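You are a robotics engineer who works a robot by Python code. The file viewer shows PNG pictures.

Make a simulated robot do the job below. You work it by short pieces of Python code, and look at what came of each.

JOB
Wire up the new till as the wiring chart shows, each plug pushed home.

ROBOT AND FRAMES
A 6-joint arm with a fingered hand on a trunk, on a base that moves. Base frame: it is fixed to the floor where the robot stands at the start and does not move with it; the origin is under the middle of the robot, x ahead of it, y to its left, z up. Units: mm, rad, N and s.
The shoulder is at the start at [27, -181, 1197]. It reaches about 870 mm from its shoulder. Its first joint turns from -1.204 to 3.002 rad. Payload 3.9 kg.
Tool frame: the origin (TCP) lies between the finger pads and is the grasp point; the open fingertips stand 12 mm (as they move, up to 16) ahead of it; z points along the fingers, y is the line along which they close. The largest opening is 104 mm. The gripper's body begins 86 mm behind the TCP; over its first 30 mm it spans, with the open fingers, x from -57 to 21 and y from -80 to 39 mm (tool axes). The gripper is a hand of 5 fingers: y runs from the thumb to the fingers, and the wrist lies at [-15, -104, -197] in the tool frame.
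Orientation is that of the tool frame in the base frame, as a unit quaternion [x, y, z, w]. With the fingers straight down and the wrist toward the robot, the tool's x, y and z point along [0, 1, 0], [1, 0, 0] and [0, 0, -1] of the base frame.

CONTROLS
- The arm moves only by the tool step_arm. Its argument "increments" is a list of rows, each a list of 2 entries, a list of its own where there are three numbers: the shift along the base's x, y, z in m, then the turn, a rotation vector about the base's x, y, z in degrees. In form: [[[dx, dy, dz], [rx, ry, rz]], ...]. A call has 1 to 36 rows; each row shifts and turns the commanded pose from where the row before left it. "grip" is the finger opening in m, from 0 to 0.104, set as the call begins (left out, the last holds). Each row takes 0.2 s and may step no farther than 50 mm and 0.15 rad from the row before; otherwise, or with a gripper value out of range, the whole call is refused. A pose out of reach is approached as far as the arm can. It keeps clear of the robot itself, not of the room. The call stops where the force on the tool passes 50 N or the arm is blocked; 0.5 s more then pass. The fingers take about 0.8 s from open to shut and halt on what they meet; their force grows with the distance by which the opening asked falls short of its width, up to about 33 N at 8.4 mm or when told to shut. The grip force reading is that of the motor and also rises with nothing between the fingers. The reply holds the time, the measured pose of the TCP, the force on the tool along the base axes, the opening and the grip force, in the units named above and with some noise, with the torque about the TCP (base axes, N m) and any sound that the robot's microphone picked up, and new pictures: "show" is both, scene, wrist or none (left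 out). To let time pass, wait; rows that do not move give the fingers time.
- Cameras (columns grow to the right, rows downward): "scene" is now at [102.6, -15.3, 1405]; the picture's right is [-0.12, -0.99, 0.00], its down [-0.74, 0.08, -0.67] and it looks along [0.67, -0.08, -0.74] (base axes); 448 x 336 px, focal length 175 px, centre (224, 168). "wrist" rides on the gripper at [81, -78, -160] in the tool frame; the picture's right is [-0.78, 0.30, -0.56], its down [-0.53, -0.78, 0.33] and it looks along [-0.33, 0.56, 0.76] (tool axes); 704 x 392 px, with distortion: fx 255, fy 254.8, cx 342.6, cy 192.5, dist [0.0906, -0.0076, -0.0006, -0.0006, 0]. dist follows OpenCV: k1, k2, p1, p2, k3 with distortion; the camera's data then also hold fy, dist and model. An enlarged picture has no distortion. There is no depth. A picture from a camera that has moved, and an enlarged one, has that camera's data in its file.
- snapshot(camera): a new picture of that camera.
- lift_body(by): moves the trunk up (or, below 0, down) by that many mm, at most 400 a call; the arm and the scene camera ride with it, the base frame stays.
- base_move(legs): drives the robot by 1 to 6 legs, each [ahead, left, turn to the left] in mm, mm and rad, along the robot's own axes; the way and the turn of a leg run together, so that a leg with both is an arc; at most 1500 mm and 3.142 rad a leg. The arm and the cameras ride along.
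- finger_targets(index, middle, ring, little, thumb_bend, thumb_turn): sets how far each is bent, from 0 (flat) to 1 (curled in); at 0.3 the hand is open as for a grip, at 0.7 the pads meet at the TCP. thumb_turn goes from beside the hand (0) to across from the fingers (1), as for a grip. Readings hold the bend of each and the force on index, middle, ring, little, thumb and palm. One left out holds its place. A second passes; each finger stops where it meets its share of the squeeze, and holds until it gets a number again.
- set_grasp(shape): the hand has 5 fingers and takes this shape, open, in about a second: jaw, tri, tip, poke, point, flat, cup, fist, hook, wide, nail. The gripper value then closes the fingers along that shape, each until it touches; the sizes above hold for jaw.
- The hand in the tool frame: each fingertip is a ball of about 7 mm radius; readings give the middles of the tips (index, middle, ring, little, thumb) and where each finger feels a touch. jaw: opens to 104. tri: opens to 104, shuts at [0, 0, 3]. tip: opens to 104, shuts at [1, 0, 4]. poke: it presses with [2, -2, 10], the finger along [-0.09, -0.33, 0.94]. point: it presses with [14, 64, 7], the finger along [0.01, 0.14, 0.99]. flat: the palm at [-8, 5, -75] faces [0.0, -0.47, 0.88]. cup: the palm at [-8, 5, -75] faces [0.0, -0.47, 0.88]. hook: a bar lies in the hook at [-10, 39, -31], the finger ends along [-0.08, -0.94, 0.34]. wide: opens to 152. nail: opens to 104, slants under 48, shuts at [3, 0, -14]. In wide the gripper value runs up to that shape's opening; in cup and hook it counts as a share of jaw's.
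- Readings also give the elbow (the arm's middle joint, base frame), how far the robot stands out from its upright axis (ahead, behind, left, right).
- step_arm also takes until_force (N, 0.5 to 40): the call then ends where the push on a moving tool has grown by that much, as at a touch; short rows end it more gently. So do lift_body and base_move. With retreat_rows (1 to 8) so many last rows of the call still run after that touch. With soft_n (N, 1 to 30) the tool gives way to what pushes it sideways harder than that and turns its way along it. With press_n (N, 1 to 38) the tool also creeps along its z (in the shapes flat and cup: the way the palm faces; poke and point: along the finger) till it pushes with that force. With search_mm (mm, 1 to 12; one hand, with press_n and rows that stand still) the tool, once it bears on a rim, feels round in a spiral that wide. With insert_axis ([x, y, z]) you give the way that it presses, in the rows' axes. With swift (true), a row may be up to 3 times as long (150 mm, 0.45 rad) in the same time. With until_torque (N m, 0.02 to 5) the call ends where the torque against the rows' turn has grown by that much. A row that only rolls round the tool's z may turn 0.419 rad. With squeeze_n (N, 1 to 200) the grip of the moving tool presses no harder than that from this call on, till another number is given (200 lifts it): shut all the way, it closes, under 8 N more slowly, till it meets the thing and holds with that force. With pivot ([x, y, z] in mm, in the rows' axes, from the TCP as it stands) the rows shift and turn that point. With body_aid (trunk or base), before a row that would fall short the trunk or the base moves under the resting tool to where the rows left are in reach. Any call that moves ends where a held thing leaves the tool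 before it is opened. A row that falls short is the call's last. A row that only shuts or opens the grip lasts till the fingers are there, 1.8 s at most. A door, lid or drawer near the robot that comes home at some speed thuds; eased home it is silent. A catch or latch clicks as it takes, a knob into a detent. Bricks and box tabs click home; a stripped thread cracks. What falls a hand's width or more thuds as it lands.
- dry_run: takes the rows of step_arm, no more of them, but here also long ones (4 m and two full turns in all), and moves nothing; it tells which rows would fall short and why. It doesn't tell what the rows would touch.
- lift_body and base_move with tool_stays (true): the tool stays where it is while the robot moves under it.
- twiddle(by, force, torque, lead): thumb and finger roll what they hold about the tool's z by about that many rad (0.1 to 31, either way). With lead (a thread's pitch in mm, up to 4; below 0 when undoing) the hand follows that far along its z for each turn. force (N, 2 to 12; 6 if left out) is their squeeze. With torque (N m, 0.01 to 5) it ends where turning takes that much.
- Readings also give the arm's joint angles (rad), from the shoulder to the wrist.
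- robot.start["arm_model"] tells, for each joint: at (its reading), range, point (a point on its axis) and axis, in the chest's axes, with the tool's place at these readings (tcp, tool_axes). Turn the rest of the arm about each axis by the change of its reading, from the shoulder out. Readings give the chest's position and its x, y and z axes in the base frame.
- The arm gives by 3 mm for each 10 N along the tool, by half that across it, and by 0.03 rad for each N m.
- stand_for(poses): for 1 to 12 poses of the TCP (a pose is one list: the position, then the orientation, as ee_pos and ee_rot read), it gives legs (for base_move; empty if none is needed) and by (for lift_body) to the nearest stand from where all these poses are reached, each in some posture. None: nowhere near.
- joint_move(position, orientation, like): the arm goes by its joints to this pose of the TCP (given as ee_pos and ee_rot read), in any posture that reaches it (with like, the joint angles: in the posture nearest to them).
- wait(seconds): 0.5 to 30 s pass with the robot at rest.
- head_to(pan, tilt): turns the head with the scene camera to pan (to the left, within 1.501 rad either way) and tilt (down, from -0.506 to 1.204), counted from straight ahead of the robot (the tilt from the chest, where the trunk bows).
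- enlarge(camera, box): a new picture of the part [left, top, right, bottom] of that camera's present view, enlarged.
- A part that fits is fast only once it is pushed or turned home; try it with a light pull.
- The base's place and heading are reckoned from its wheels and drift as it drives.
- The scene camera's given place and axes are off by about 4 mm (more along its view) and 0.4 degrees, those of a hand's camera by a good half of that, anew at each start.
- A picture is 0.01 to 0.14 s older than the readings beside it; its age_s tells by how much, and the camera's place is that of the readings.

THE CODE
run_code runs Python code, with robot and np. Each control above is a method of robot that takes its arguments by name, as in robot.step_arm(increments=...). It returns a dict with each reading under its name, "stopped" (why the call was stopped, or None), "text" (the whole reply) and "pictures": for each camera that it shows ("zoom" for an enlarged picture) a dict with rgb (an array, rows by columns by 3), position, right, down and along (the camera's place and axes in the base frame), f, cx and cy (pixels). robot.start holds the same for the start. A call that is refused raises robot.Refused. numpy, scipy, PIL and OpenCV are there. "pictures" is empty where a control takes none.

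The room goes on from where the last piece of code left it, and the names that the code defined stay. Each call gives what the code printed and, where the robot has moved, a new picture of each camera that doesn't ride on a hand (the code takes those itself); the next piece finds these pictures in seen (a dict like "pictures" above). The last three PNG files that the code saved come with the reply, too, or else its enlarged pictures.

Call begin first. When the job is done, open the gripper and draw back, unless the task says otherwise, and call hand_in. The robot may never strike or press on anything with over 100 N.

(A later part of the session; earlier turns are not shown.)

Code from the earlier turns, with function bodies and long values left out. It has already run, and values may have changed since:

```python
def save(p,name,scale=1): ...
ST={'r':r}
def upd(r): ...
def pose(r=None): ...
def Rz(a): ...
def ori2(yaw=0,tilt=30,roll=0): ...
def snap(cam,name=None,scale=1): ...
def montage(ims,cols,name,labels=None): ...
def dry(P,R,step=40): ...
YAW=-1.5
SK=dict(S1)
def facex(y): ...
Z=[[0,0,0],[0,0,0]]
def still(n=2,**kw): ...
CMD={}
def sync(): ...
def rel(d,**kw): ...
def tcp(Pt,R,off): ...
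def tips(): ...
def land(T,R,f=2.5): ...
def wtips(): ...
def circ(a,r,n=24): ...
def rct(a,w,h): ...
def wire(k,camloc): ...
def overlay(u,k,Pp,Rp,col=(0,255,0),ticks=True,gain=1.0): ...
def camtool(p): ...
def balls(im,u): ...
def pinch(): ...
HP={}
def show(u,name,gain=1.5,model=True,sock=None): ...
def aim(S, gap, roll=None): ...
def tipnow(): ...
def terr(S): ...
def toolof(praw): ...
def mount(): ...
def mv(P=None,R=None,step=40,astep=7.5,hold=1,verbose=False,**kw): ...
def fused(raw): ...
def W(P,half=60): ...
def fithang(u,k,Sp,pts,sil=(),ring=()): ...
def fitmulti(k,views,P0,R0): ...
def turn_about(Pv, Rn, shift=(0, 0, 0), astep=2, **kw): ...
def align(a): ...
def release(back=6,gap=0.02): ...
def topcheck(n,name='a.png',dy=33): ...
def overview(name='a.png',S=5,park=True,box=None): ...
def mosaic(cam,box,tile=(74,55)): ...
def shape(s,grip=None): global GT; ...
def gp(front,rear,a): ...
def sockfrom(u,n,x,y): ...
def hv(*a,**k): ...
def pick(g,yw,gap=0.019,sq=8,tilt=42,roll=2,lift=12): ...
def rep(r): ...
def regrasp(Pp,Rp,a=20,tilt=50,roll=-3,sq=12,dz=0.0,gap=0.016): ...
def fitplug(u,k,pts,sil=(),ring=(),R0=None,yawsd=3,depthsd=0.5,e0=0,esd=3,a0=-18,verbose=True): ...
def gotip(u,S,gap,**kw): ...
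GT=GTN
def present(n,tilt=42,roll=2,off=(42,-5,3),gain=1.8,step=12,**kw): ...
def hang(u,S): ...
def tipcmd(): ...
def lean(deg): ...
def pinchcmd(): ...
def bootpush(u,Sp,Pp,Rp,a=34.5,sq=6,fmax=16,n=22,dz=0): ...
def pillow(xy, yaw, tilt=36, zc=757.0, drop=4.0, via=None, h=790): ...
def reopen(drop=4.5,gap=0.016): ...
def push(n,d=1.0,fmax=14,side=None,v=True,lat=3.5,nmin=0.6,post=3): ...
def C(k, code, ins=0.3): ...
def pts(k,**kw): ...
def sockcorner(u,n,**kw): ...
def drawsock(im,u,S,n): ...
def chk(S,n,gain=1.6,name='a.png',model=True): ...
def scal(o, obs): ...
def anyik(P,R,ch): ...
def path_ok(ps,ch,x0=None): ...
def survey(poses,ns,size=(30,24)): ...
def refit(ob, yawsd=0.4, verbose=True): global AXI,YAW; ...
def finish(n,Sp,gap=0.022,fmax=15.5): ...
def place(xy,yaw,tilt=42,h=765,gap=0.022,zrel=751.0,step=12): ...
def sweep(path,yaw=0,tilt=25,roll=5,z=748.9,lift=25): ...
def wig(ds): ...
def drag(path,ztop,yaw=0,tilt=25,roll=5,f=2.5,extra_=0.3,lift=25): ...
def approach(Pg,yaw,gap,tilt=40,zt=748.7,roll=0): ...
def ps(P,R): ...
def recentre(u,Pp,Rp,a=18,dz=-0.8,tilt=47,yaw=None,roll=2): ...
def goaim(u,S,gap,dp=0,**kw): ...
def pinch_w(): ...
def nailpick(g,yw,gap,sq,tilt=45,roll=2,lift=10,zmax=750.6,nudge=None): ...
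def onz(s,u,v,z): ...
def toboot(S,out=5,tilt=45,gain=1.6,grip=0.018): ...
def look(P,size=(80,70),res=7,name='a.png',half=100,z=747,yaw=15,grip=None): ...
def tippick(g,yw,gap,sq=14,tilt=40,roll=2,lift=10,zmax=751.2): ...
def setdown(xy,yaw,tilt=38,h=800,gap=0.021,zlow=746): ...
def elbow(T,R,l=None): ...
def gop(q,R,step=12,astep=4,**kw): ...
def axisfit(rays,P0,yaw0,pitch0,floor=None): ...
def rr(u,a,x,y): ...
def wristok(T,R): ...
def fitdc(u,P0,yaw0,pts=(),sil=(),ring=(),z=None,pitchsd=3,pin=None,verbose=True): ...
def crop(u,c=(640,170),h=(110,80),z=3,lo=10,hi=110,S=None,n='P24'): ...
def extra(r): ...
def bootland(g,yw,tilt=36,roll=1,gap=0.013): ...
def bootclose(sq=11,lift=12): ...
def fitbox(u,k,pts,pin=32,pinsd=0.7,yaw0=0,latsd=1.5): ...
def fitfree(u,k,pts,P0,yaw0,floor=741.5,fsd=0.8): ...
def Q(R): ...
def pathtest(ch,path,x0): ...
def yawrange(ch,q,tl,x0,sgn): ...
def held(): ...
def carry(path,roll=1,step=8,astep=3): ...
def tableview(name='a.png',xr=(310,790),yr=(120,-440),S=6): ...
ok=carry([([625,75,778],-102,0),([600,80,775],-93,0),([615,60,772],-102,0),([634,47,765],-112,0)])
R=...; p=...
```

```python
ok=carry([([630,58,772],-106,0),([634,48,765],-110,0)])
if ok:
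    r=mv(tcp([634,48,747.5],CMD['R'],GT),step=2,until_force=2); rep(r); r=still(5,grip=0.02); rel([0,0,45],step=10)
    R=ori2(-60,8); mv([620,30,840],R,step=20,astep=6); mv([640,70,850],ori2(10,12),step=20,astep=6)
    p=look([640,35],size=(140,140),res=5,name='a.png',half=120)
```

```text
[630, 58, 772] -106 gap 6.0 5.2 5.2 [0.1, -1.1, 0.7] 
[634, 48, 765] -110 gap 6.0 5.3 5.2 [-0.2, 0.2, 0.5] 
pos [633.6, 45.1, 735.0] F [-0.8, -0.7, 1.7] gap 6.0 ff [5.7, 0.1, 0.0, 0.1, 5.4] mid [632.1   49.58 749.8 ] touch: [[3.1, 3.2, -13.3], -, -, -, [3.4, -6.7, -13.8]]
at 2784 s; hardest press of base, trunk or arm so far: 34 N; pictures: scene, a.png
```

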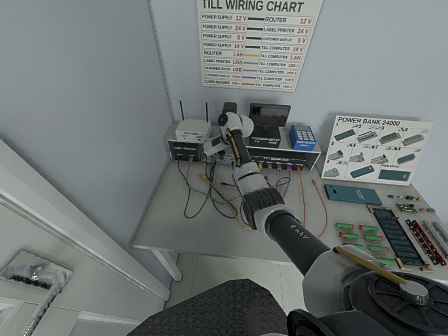

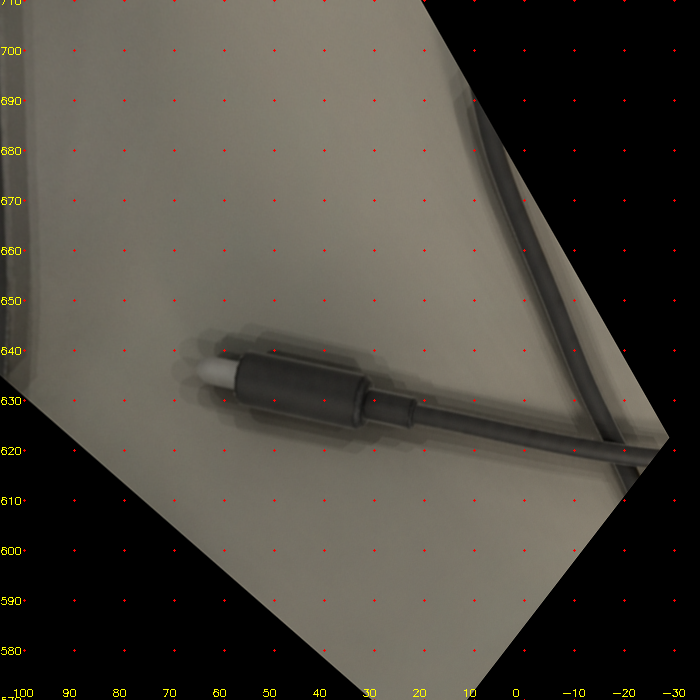

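```python
r=upd(robot.lift_body(by=-60,tool_stays=True)); sync(); print(r['chest position'])
g,yw=gp((634.5,57.5),(629.8,31.8),31.5); print(g,yw)
for y_ in (60,66,72):
    R=ori2(y_,36,1)
    for z in (790,749):
        T=tcp([*g,z],R,GT); print(y_,z,dry(T,R)[:80],elbow(T,R),wristok(T,R))
```

```text
[12.1, 14.3, 1139.9]
[628.83  26.51] 79.6363081775528
60 790 every row is in reach (1.28, 910) (np.True_, array([ 674., -107.,  946.]), 88)
60 749 every row is in reach (1.17, 906) (np.True_, array([ 674., -107.,  905.]), 87)
66 790 every row is in reach (1.18, 921) (np.True_, array([ 688., -101.,  946.]), 75)
66 749 every row is in reach (1.05, 919) (np.True_, array([ 688., -101.,  905.]), 74)
72 790 every row is in reach (-1, 0) (np.False_, array([701., -94., 946.]), 62)
72 749 every row is in reach (0.92, 935) (np.False_, array([701., -94., 905.]), 61)
at 2785 s; hardest press of base, trunk or arm so far: 34 N; pictures: scene
```

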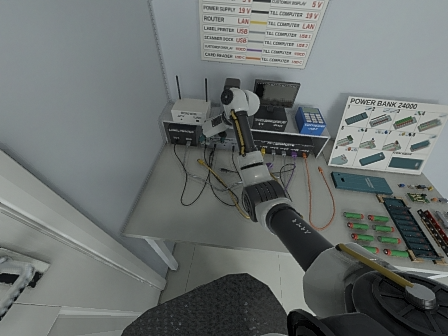

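```python
mv([625,40,820],ori2(35,28,1),step=20,astep=5)
g,yw=gp((634.5,57.5),(629.8,31.8),32); u=bootland(g,65,tilt=36,roll=1,gap=0.014)
```

```text
landed [ 0.39 -0.84 -1.35] tips [615.16  31.62 747.77] [642.7   19.17 748.94]
pos [632.8, 35.1, 738.1] F [-0.34, -0.05, 3.39] gap 14.1 ff [1.0, 0.0, 0.1, 0.0, 2.7] mid [629.08  25.05 748.32] touch: [[6.0, 10.1, -5.6], -, -, -, [7.6, -10.0, -8.1]]
at 2795 s; hardest press of base, trunk or arm so far: 34 N; pictures: scene, a.png
```

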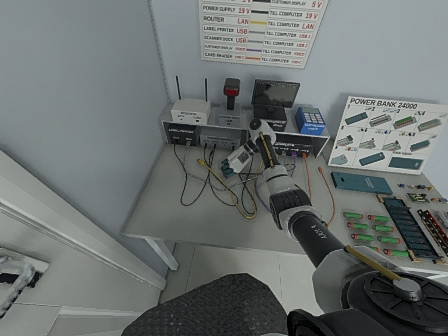

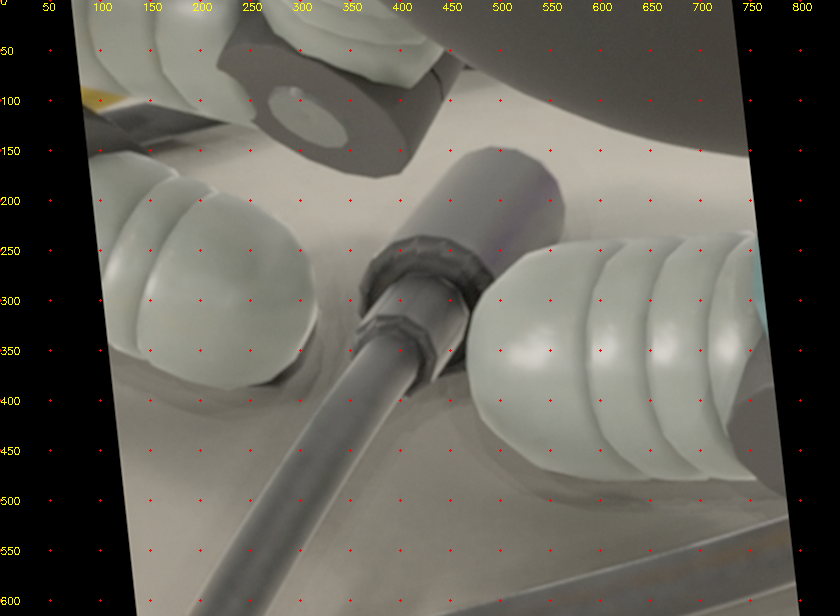

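```python
rel([0,0,1.5],step=1); ax=Rz(78)@[1,0,0]; rel(ax*4+Rz(78)@[0,0.5,0],step=1.5); r=still(5,press_n=3,insert_axis=[0,0,-1]); rep(r); sync(); u=hv(); save(dict(rgb=show(u,None,model=False,gain=1.6)),'a.png')
```

```text
pos [632.5, 39.1, 739.2] F [0.09, -0.69, 2.51] gap 14.3 ff [1.5, 0.1, 0.1, 0.0, 0.7] mid [628.83  29.4  749.29] touch: [[6.4, 9.0, -6.0], -, -, -, [7.5, -9.9, -8.5]]
at 2798 s; hardest press of base, trunk or arm so far: 34 N; pictures: scene, a.png
```

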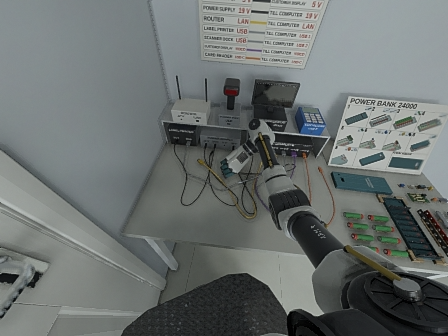

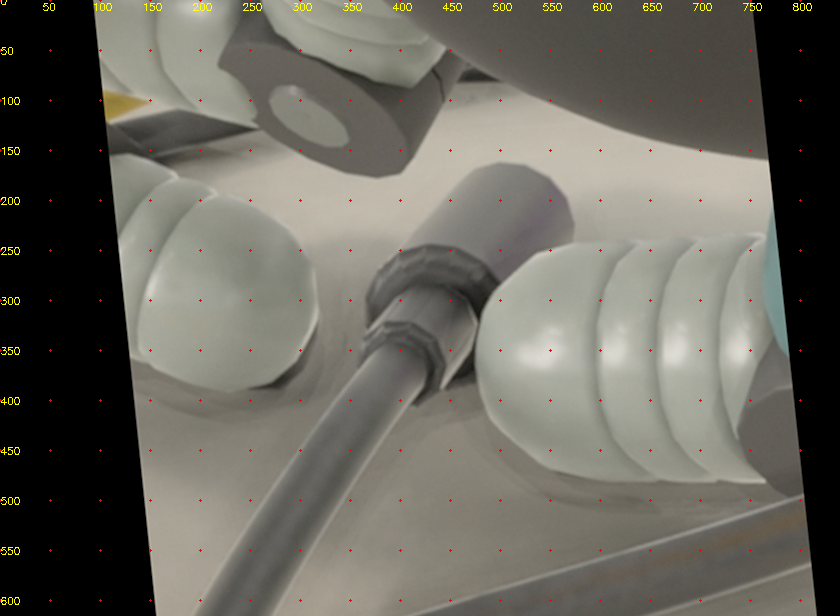

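```python
G=pinchcmd(); R=ori2(66,32,1); mv(tcp(G+[0,0,1.9],R,GT),R,step=1,astep=2); r=still(2); rep(r); u2=hv()
r=still(7,grip=0.0,squeeze_n=10); rep(r); u3=hv()
r=rel([0,0,12],step=3); rep(r); u4=hv()
montage([show(x,None,model=False,gain=1.7) for x in (u2,u3,u4)],2,'a.png')
```

```text
pos [632.0, 38.2, 738.2] F [-0.02, -0.03, 0.52] gap 13.9 ff [0.1, 0.0, 0.1, 0.1, 0.3] mid [628.71  29.23 748.87]  
pos [632.3, 38.3, 737.6] F [-0.09, -0.02, 0.25] gap 3.5 ff [3.2, 0.0, 0.1, 0.0, 3.1] mid [629.48  28.51 748.78] touch: [[1.9, 2.4, -12.3], -, -, -, [2.4, -4.5, -15.1]] 
pos [631.3, 37.7, 750.4] F [0.1, -1.5, 0.1] gap 3.5 ff [3.1, 0.1, 0.0, 0.0, 3.0] mid [628.65  28.59 760.66] touch: [[2.5, 1.9, -13.3], -, -, -, [2.0, -4.2, -16.7]]
at 2804 s; hardest press of base, trunk or arm so far: 34 N; pictures: scene, a.png
```

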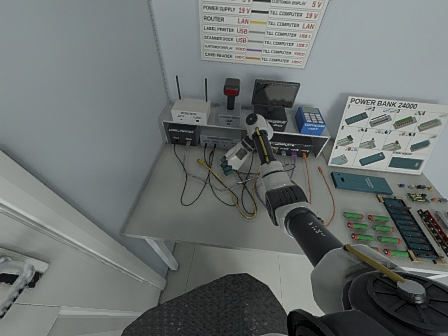

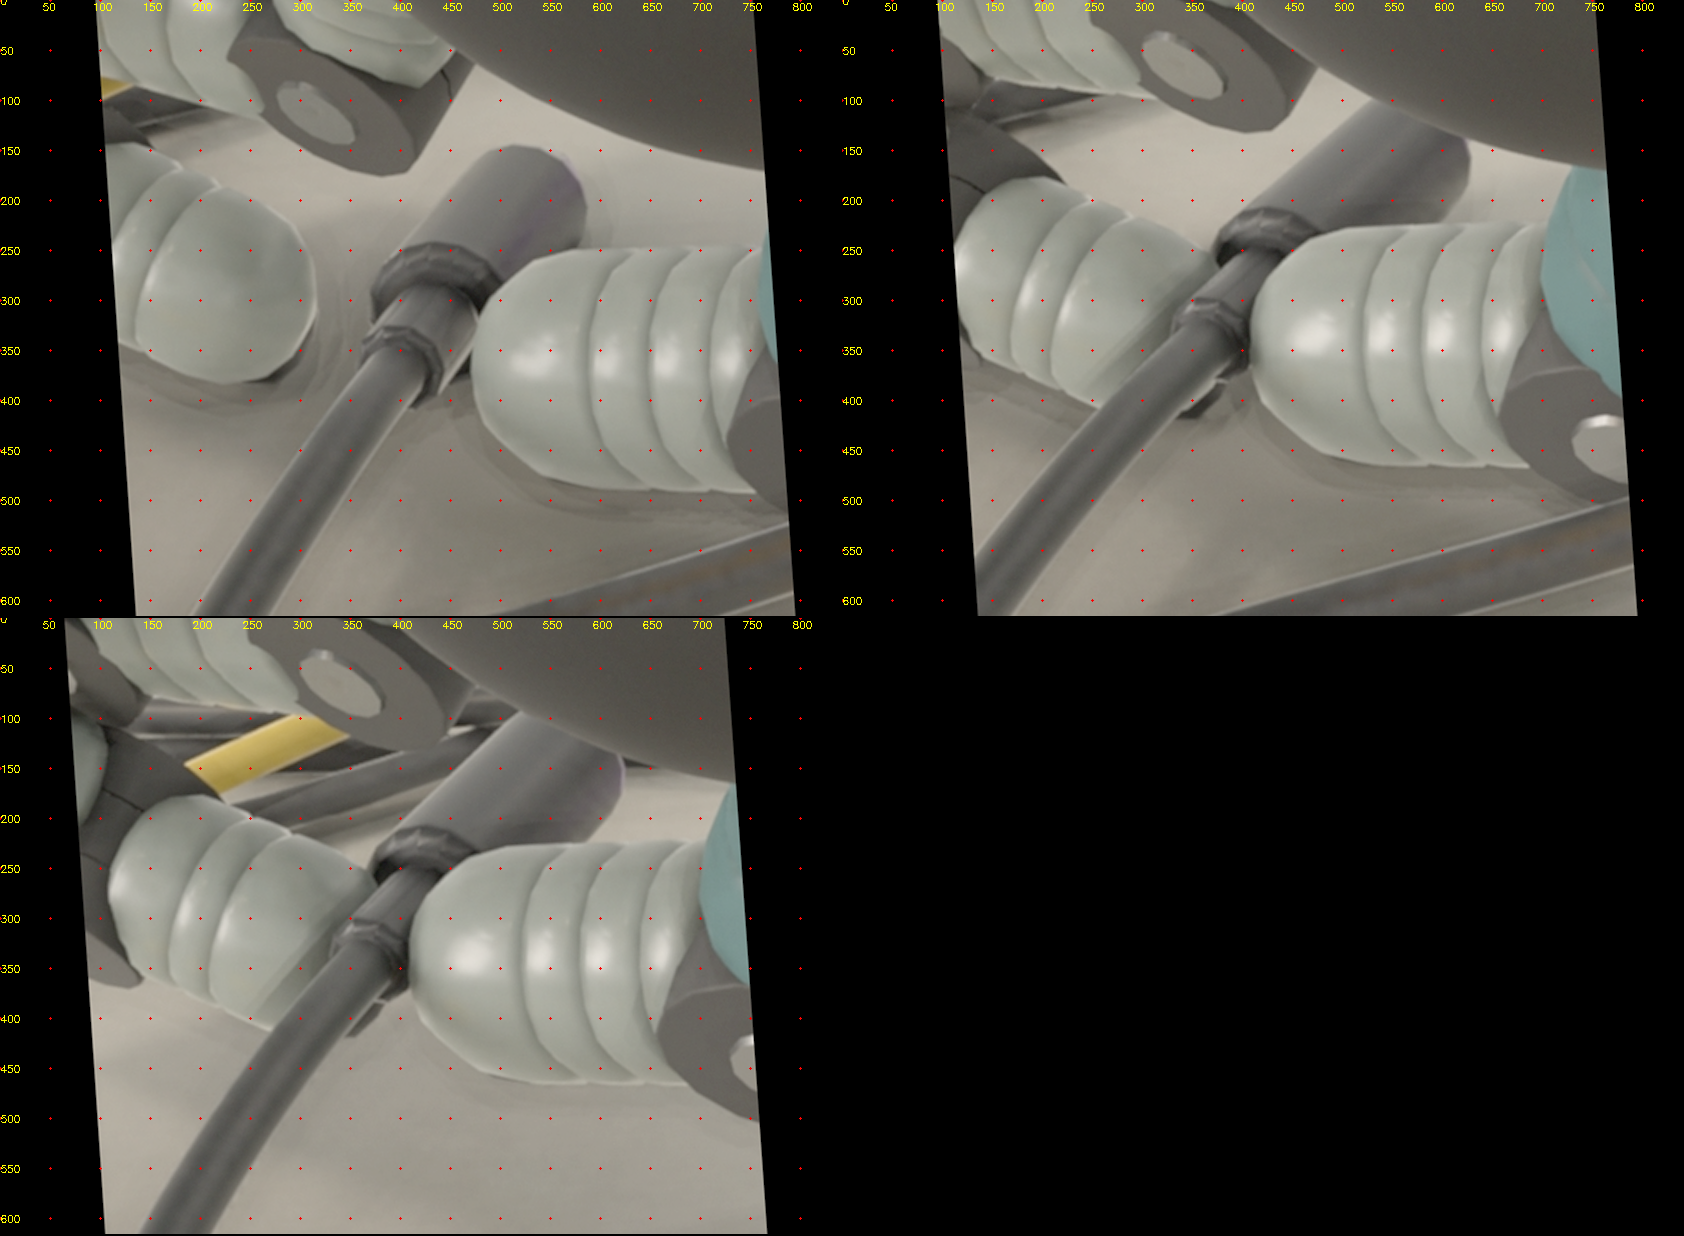

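```python
ok=carry([([600,55,768],60,32),([575,60,768],50,32),([610,45,765],45,34),([640,42,760],45,37)],step=6)
if ok:
    r=mv(tcp([640,42,751],CMD['R'],GT),step=1.5,until_force=1.5); r=still(5,grip=0.013); rep(r); u=hv(); save(dict(rgb=show(u,None,model=False,gain=1.6)),'a.png')
```

```text
[600, 55, 768] 60 gap 3.5 3.2 3.2 [0.2, 0.0, 0.0] 
[575, 60, 768] 50 gap 3.5 3.1 3.1 [0.7, -0.1, -0.6] 
[610, 45, 765] 45 gap 3.5 3.2 2.9 [-0.4, 1.2, -1.0] 
[640, 42, 760] 45 gap 3.5 3.3 2.8 [1.0, 0.4, -0.5] 
pos [646.4, 51.1, 740.9] F [0.04, -0.02, 0.19] gap 13.3 ff [0.1, 0.0, 0.0, 0.0, 0.1] mid [639.46  43.2  750.83]
at 2816 s; hardest press of base, trunk or arm so far: 34 N; pictures: scene, a.png
```

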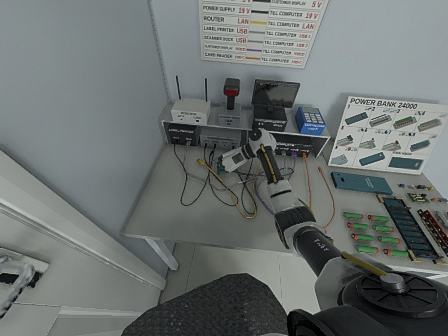

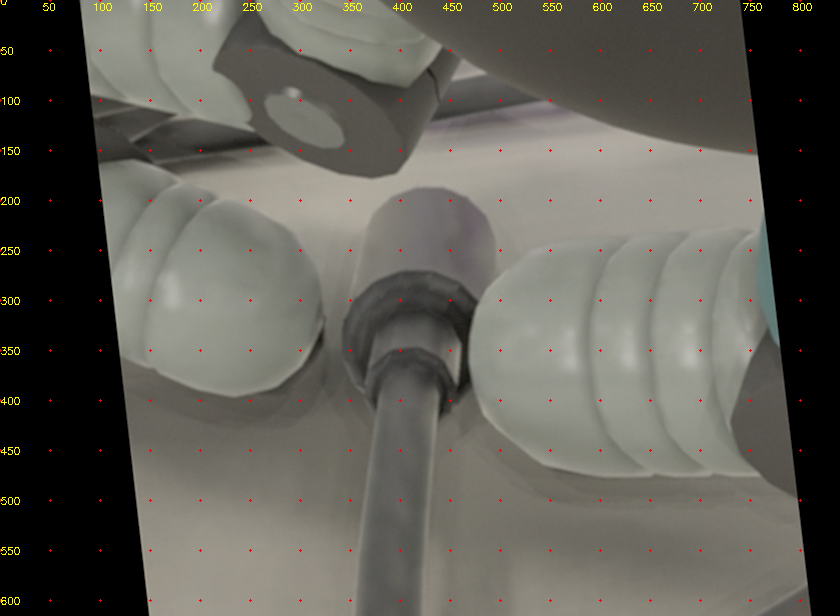

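```python
G=pinchcmd(); R=ori2(58,36,1); mv(tcp(G+Rz(69)@[2,-1,0]+[0,0,-0.5],R,GT),R,step=1,astep=2); r=still(2); rep(r); u2=hv()
r=still(7,grip=0.0,squeeze_n=10); rep(r); u3=hv()
r=rel([0,0,12],step=3); rep(r); u4=hv()
montage([show(x,None,model=False,gain=1.7) for x in (u2,u4)],2,'a.png')
```

```text
pos [646.0, 52.4, 738.5] F [0.11, 0.32, 0.22] gap 13.2 ff [0.0, 0.1, 0.0, 0.0, 0.0] mid [641.07  43.34 748.64]  
pos [645.9, 52.3, 738.5] F [-0.04, -0.23, 0.08] gap 5.5 ff [3.4, 0.1, 0.0, 0.0, 3.3] mid [641.63  41.77 748.4 ] touch: [[-0.5, 4.0, -8.6], -, -, -, [-0.4, -6.7, -8.1]] 
pos [648.0, 53.7, 751.0] F [-0.2, 0.0, -0.2] gap 5.2 ff [3.0, 0.1, 0.0, 0.0, 3.1] mid [643.09  43.64 761.01] touch: [[0.0, 4.1, -7.7], -, -, -, [-0.3, -6.9, -8.4]]
at 2823 s; hardest press of base, trunk or arm so far: 34 N; pictures: scene, a.png
```

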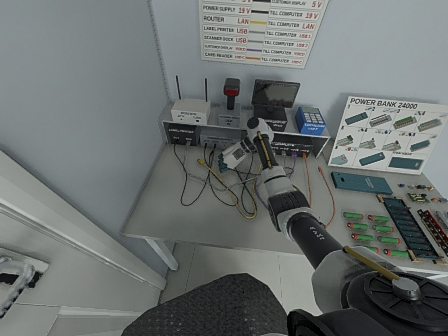

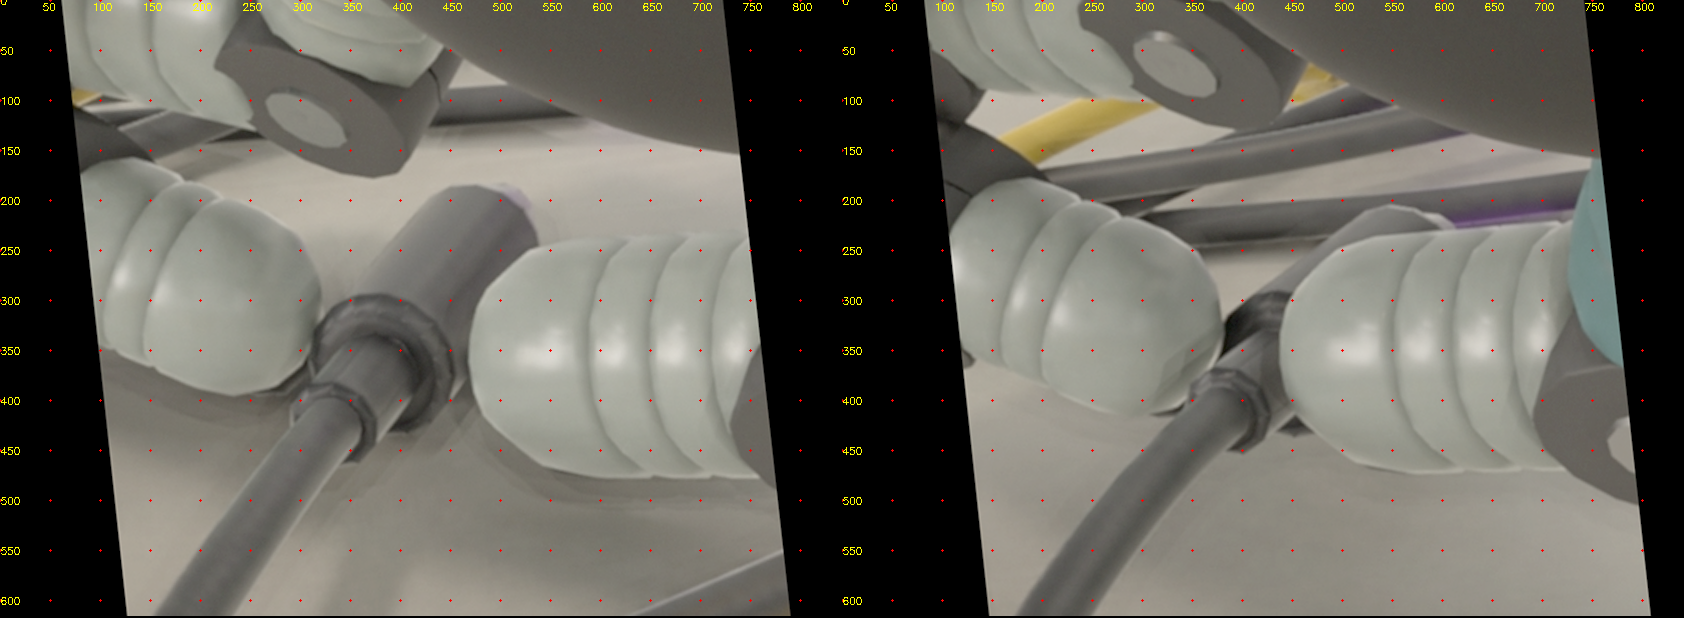

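```python
still(2,grip=0.0,squeeze_n=12); HP['k']='dc'
ok=carry([([650,50,785],40,37),([675,58,790],15,39),([705,57,790],-4,40)],step=6,astep=2.5)
if ok:
    r=gop([712,55,775],ori2(YAW-4,40,1),step=2,until_force=2.5); r=still(3); rep(r); u5=hv()
    montage([drawsock(show(u5,None,gain=1.8,model=False),u5,SK['S5'],'S5'),crop(u5,c=(520,270),h=(150,150),z=2,lo=10,hi=130)],2,'a.png')
```

```text
[650, 50, 785] 40 gap 5.2 4.9 5.1 [-0.7, 0.1, 0.1] 
[675, 58, 790] 15 gap 5.2 4.9 5.1 [-0.7, 1.4, -0.3] 
[705, 57, 790] -4 gap 5.1 4.4 4.9 [0.6, -0.1, -0.2] 
pos [723.1, 56.1, 766.4] F [0.11, -0.44, -0.2] gap 5.1 ff [4.3, 0.0, 0.0, 0.1, 4.8] mid [712.17  55.64 775.11] touch: [[0.1, 4.8, -7.2], -, -, -, [2.1, -7.3, -7.5]]
at 2833 s; hardest press of base, trunk or arm so far: 34 N; pictures: scene, a.png
```

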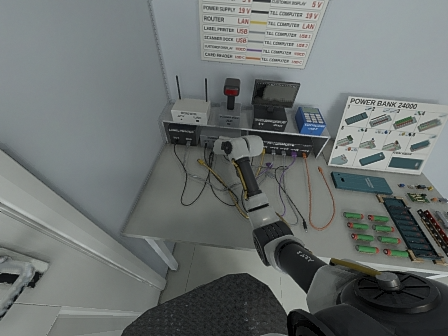

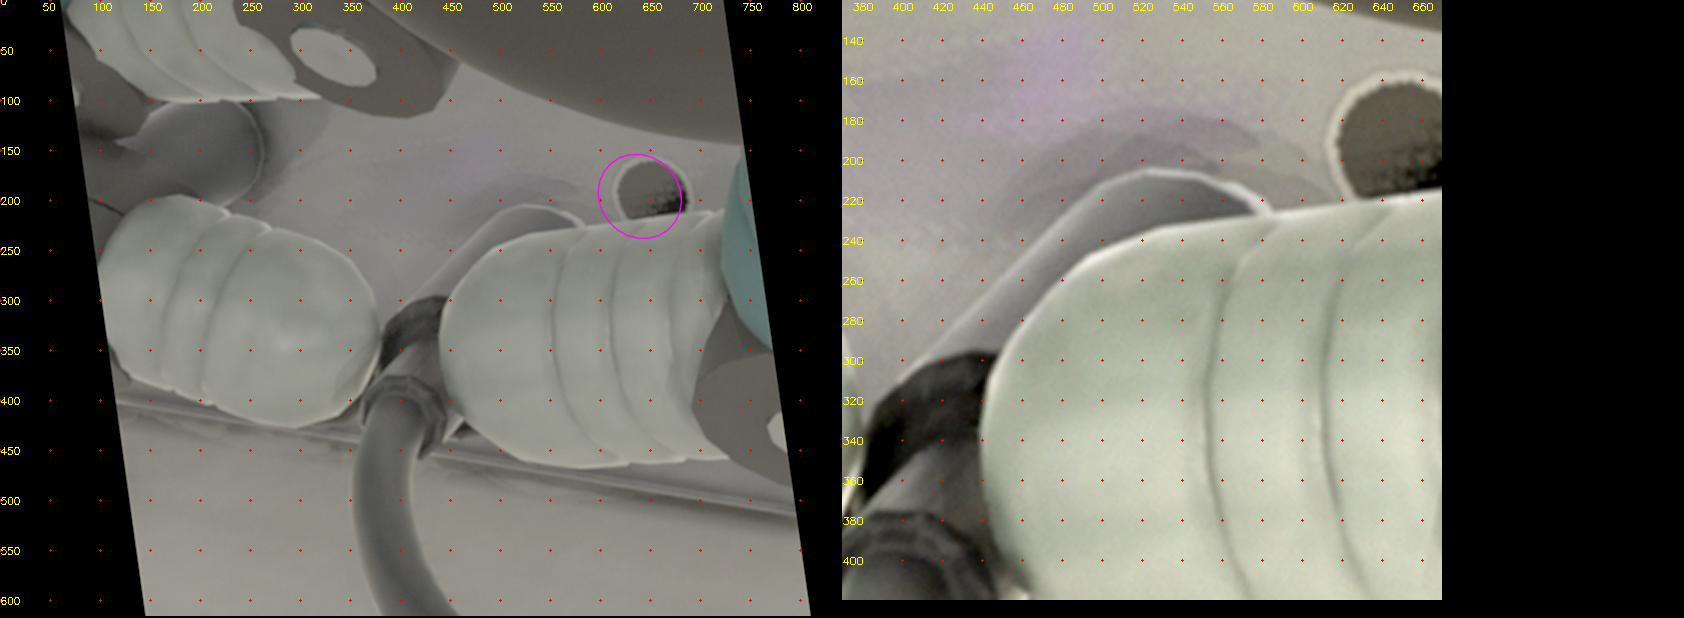

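```python
Sp=sockfrom(u5,'S5',651,196); print(Sp)
Pp,Rp=fitdc(u5,np.array([741,57,772.]),0,pts=[(-36,404,418,0.4),(-26,448,366,0.5),(0,534,270,0.4),(8.7,558,240,0.3)],pin=28.5,pitchsd=8)
i0=show(u5,None,gain=1.8)
r=goaim(u5,Sp,5.0); r=still(2); rep(r); u6=hv()
montage([i0,drawsock(show(u6,None,gain=1.8),u6,Sp,'S5'),crop(u6,c=(570,220),S=Sp,lo=10,hi=130)],2,'a.png')
```

```text
[766.09  53.25 769.97]
front [740.7  55.5 770.8   5.2  -1.7] pinch in plug [-28.5   2.5   3.7] res [ 0.3 -0.4 -0.4  0.7 -0.1 -0.2  0.1  0.   0.  -0.2]
pos [734.8, 55.8, 764.9] F [-0.39, -0.29, 0.04] gap 5.2 ff [4.8, 0.0, 0.1, 0.0, 5.2] mid [722.99  56.62 772.77] touch: [[-0.2, 3.9, -6.9], -, -, -, [0.5, -6.7, -8.4]]
at 2836 s; hardest press of base, trunk or arm so far: 34 N; pictures: scene, a.png
```

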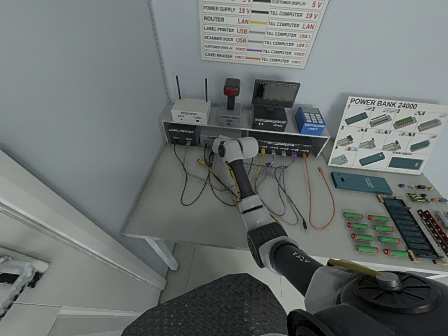

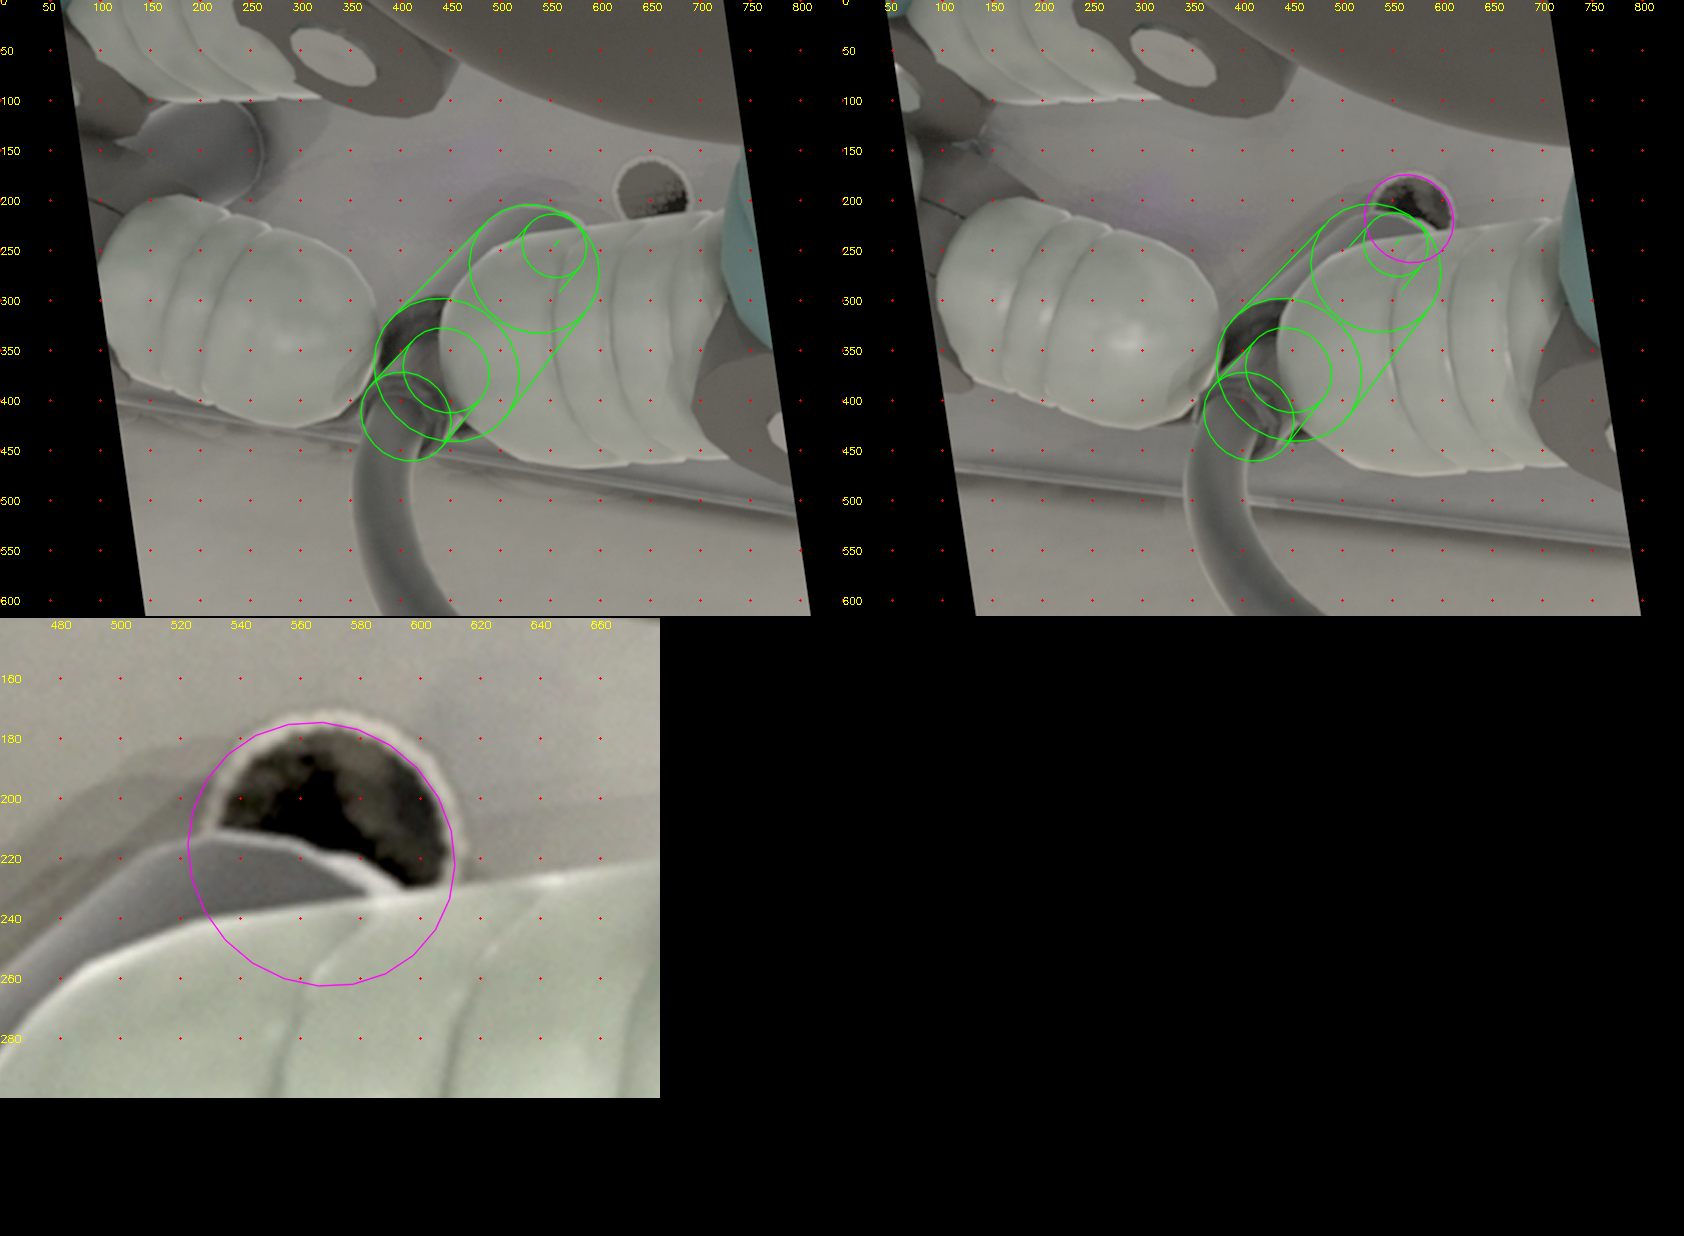

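```python
rel([0,1.0,1.3],step=1); r=still(3); ua=hv(); push(4,d=0.8,fmax=0.9,lat=2.0); ub=hv(); rep(ST['r'])
montage([crop(x,c=(570,220),S=Sp,lo=10,hi=130) for x in (ua,ub)],2,'a.png')
```

```text
1: x733 F(0.1 -0.5 -0.4) N5/5 | 2: x736 F(0.0 -0.3 0.0) N5/5 | 3: x735 F(0.3 -0.3 -0.4) N5/5 | 4: x735 F(0.1 -0.4 0.0) N5/5
pos [735.3, 57.1, 766.4] F [-0.19, -0.39, -0.01] gap 5.2 ff [4.8, 0.0, 0.0, 0.0, 5.1] mid [723.53  57.96 774.32] touch: [[0.8, 3.7, -6.8], -, -, -, [0.5, -7.1, -8.1]]
at 2842 s; hardest press of base, trunk or arm so far: 34 N; pictures: scene, a.png
```

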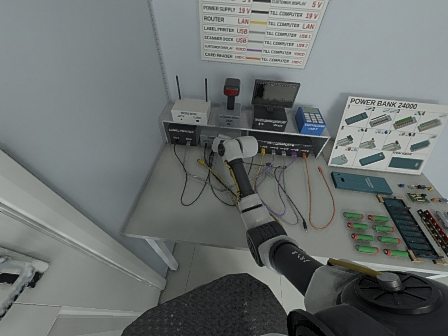

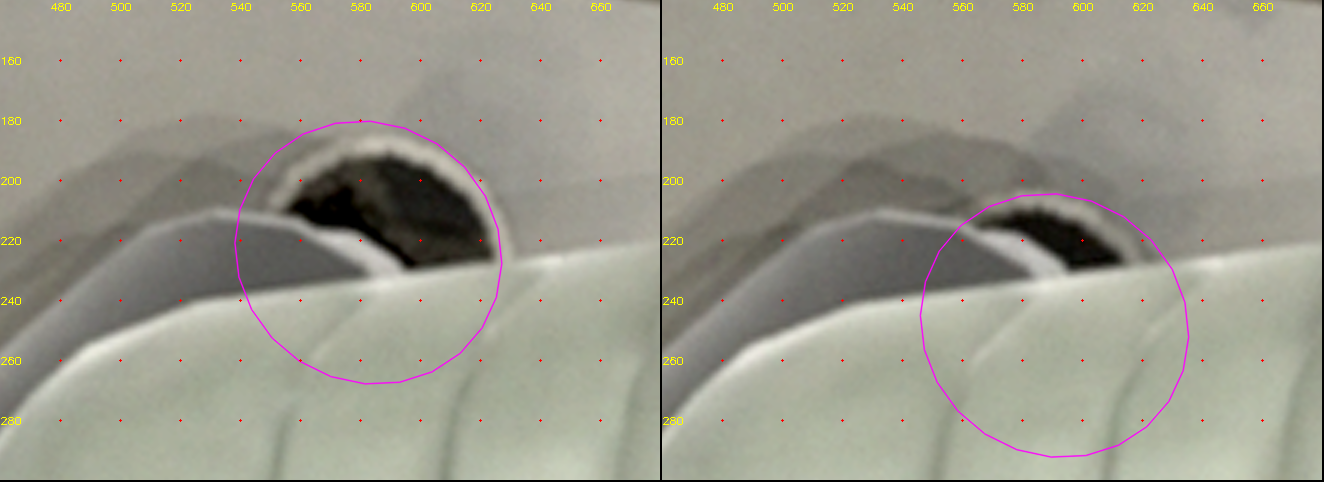

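```python
rel([0,-0.6,-0.4],step=1); push(9,d=0.7,fmax=0.9,lat=2.0); uc=hv(); rep(ST['r'])
montage([show(uc,None,gain=1.8,model=False),crop(uc,c=(570,220),S=Sp,lo=10,hi=130)],2,'a.png')
```

```text
1: x738 F(0.0 -0.7 -0.2) N5/5 | 2: x739 F(0.1 -0.5 -0.0) N5/5 | 3: x739 F(-0.0 -0.1 -0.0) N5/5 | 4: x741 F(-0.1 -0.9 0.0) N5/5 | 5: x741 F(0.3 -0.5 -0.3) N5/5 | 6: x740 F(-0.2 -0.4 -0.3) N5/5 | 7: x743 F(-1.1 0.1 -0.0) N6/6
pos [742.7, 57.6, 765.4] F [-1.05, -0.16, 0.12] gap 5.3 ff [5.7, 0.0, 0.0, 0.1, 5.5] mid [730.89  58.44 773.27] touch: [[0.1, 4.2, -8.0], -, -, -, [1.1, -7.0, -8.3]]
at 2849 s; hardest press of base, trunk or arm so far: 34 N; pictures: scene, a.png
```

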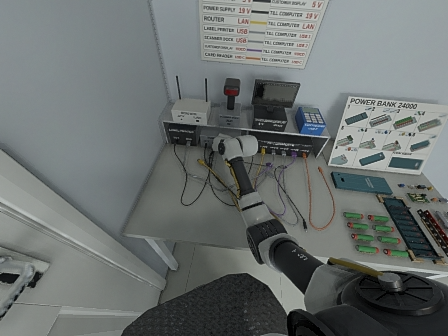

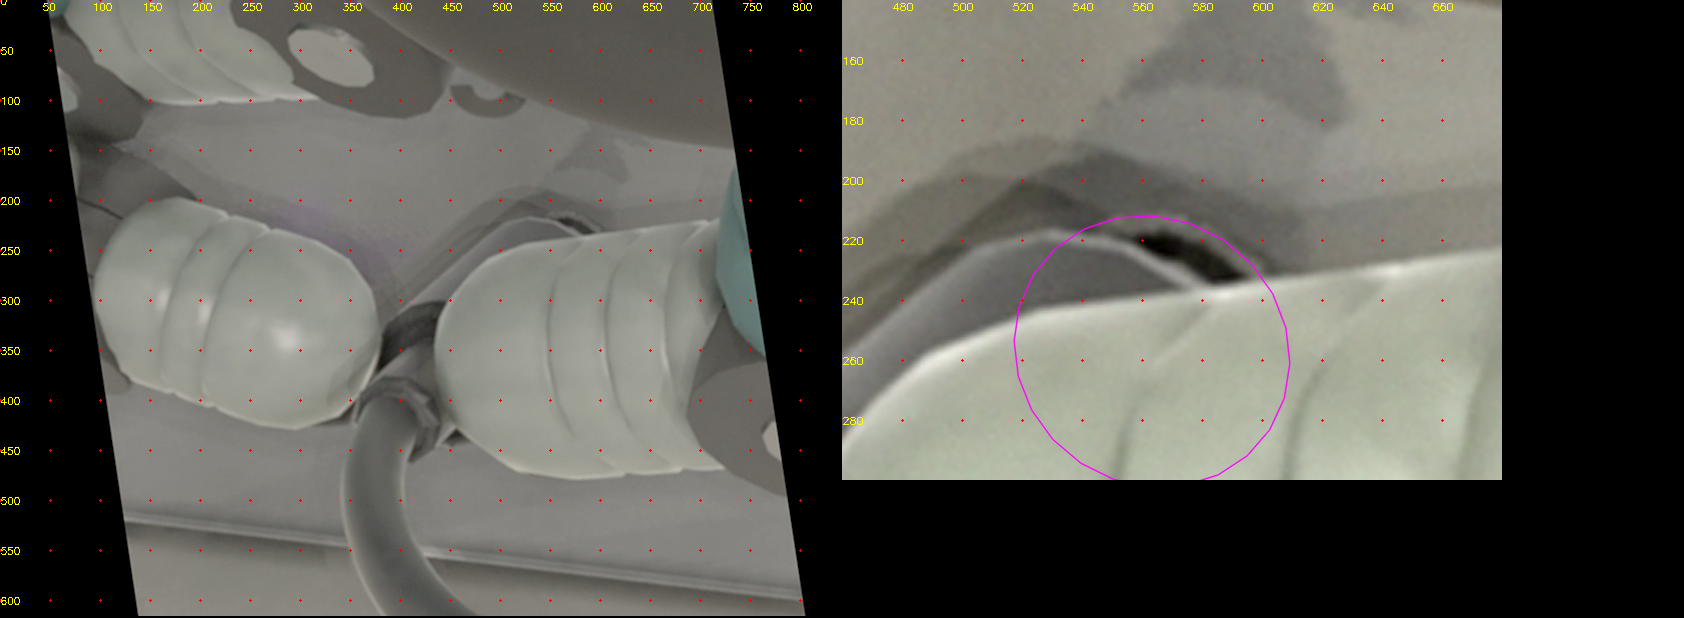

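```python
r=still(3,squeeze_n=8,grip=0.0); rel([0,-1.5,0],step=1)
sn=push(12,d=1.0,fmax=9.3,lat=2.5); rep(ST['r']); u11=hv(); print(sn)
save(dict(rgb=show(u11,None,gain=1.8,model=False)),'a.png')
```

```text
1: x744 F(-2.0 0.0 0.1) N5/6 | 2: x743 F(-2.6 -0.5 0.1) N6/8 | 3: x744 F(-3.2 -0.6 -0.1) N7/8 | 4: x744 F(-3.4 -0.1 0.2) N7/8 | 5: x746 F(-4.5 0.1 -0.5) N8/8 | 6: x746 F(-5.1 -0.2 -0.1) N8/9 | 7: x747 F(-5.1 -0.0 0.3) N8/9 | 8: x749 F(-4.2 0.2 0.5) N8/8 | 9: x750 F(-3.6 0.5 0.7) N8/8 | 10: x752 F(-3.0 -0.2 1.7) N7/7 | 11: x753 F(-3.3 0.0 2.6) N8/8
pos [752.9, 54.6, 766.3] F [-3.29, 0.04, 2.62] gap 4.4 ff [7.8, 0.0, 0.0, 0.1, 7.5] mid [740.4   55.2  774.96] touch: [[7.0, 2.7, -7.9], -, -, -, [7.2, -6.8, -7.5]] 
False
at 2862 s; hardest press of base, trunk or arm so far: 34 N; pictures: scene, a.png
```

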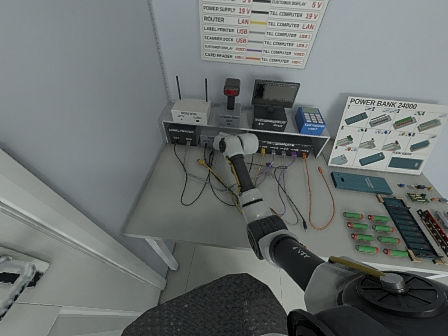

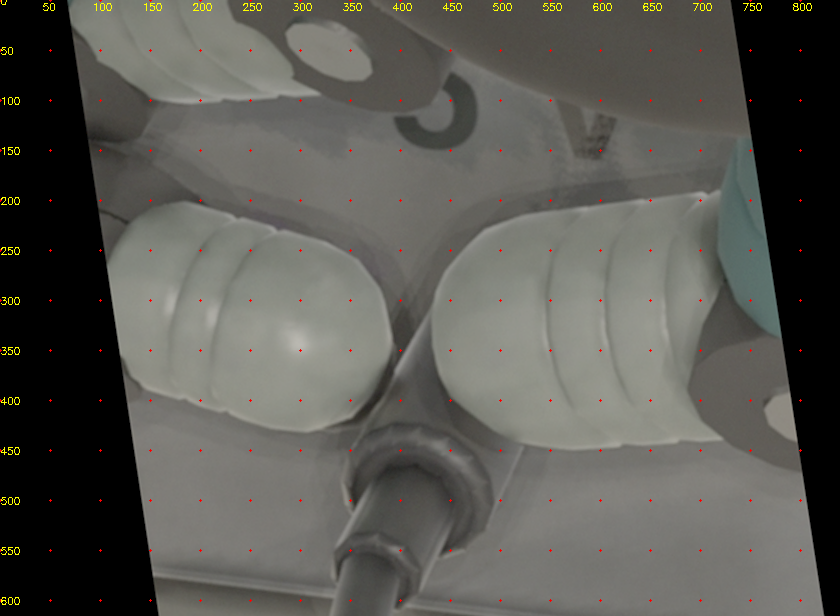

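```python
r=upd(robot.step_arm(increments=[[[0,0.001,-0.002],[0,0,0]],Z,Z,Z,Z],grip=0.011)); sync(); rep(r); ua=hv(size=(80,70),res=10)
save(dict(rgb=drawsock(show(ua,None,gain=1.8,model=False),ua,Sp,'S5')),'a.png')
```

```text
pos [753.1, 55.2, 764.1] F [-0.07, -0.18, 0.62] gap 10.4 ff [0.0, 0.0, 0.1, 0.0, 1.0] mid [741.22  55.51 773.61] touch: [-, -, -, -, [6.1, -9.1, -11.1]]
at 2864 s; hardest press of base, trunk or arm so far: 34 N; pictures: scene, a.png
```

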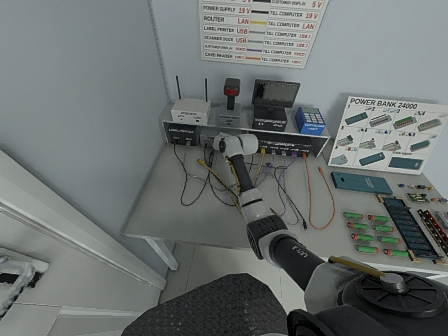

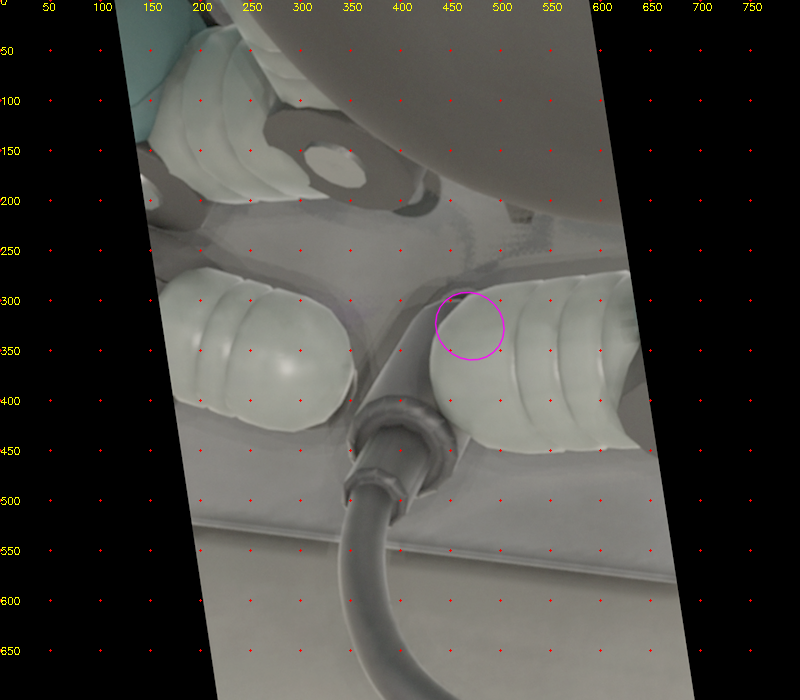

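```python
Pp,Rp=fithang(ua,'dc',Sp,[(-36,0,0,375,497),(-26,0,0,403,447)],sil=[(372,392),(415,322)])
Pb=Pp-Rp[:,0]*34; G=ua['tool'][0]+ua['tool'][1]@ua['mid']; print(Pb,G)
rel([-6,-0.5,0],step=1.5); R=ori2(YAW-8,45,0); Gc=pinchcmd()+[-7,0,0]; mv(tcp(Gc,R,GT),R,step=1.5,astep=1.5); r=still(3); rep(r); ub=hv(size=(80,70),res=10)
save(dict(rgb=overlay(ub,'dc',Pp,Rp,gain=1.8)),'a.png')
```

```text
front [763.3   53.21 769.53] ypr [-0.29  7.57 -0.07] out by 2.8 res [ 0.1  0.  -0.   0.  -0.2 -0. ]
[729.6   53.38 765.05] [741.3   55.56 774.04]
pos [741.2, 55.9, 765.4] F [-0.38, -0.3, 0.54] gap 11.5 ff [0.1, 0.0, 0.0, 0.0, 0.3] mid [728.65  57.62 773.29]
at 2868 s; hardest press of base, trunk or arm so far: 34 N; pictures: scene, a.png
```

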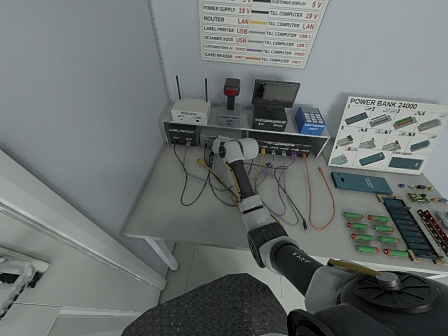

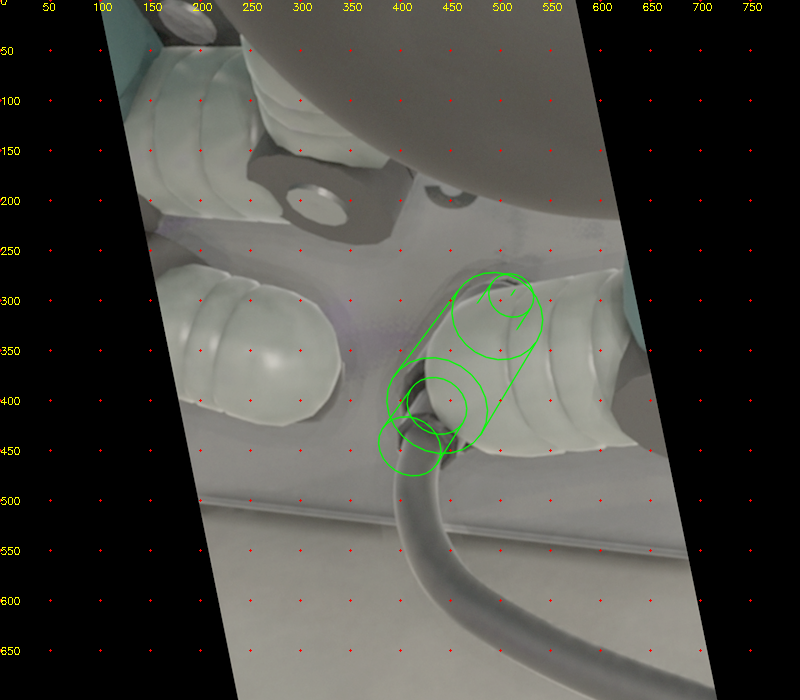

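```python
rel([0,-3.2,-1],step=1); r=rel([0,0,-6.3],step=1,until_force=2.5); r=still(3); rep(r); uc=hv()
save(dict(rgb=show(uc,None,gain=1.8,model=False)),'a.png')
```

```text
pos [740.9, 52.8, 756.7] F [-0.39, -0.97, 0.55] gap 11.5 ff [0.0, 0.0, 0.0, 0.0, 0.6] mid [728.03  54.32 764.23] touch: [-, -, -, -, [3.9, -6.2, -15.9]]
at 2873 s; hardest press of base, trunk or arm so far: 34 N; pictures: scene, a.png
```

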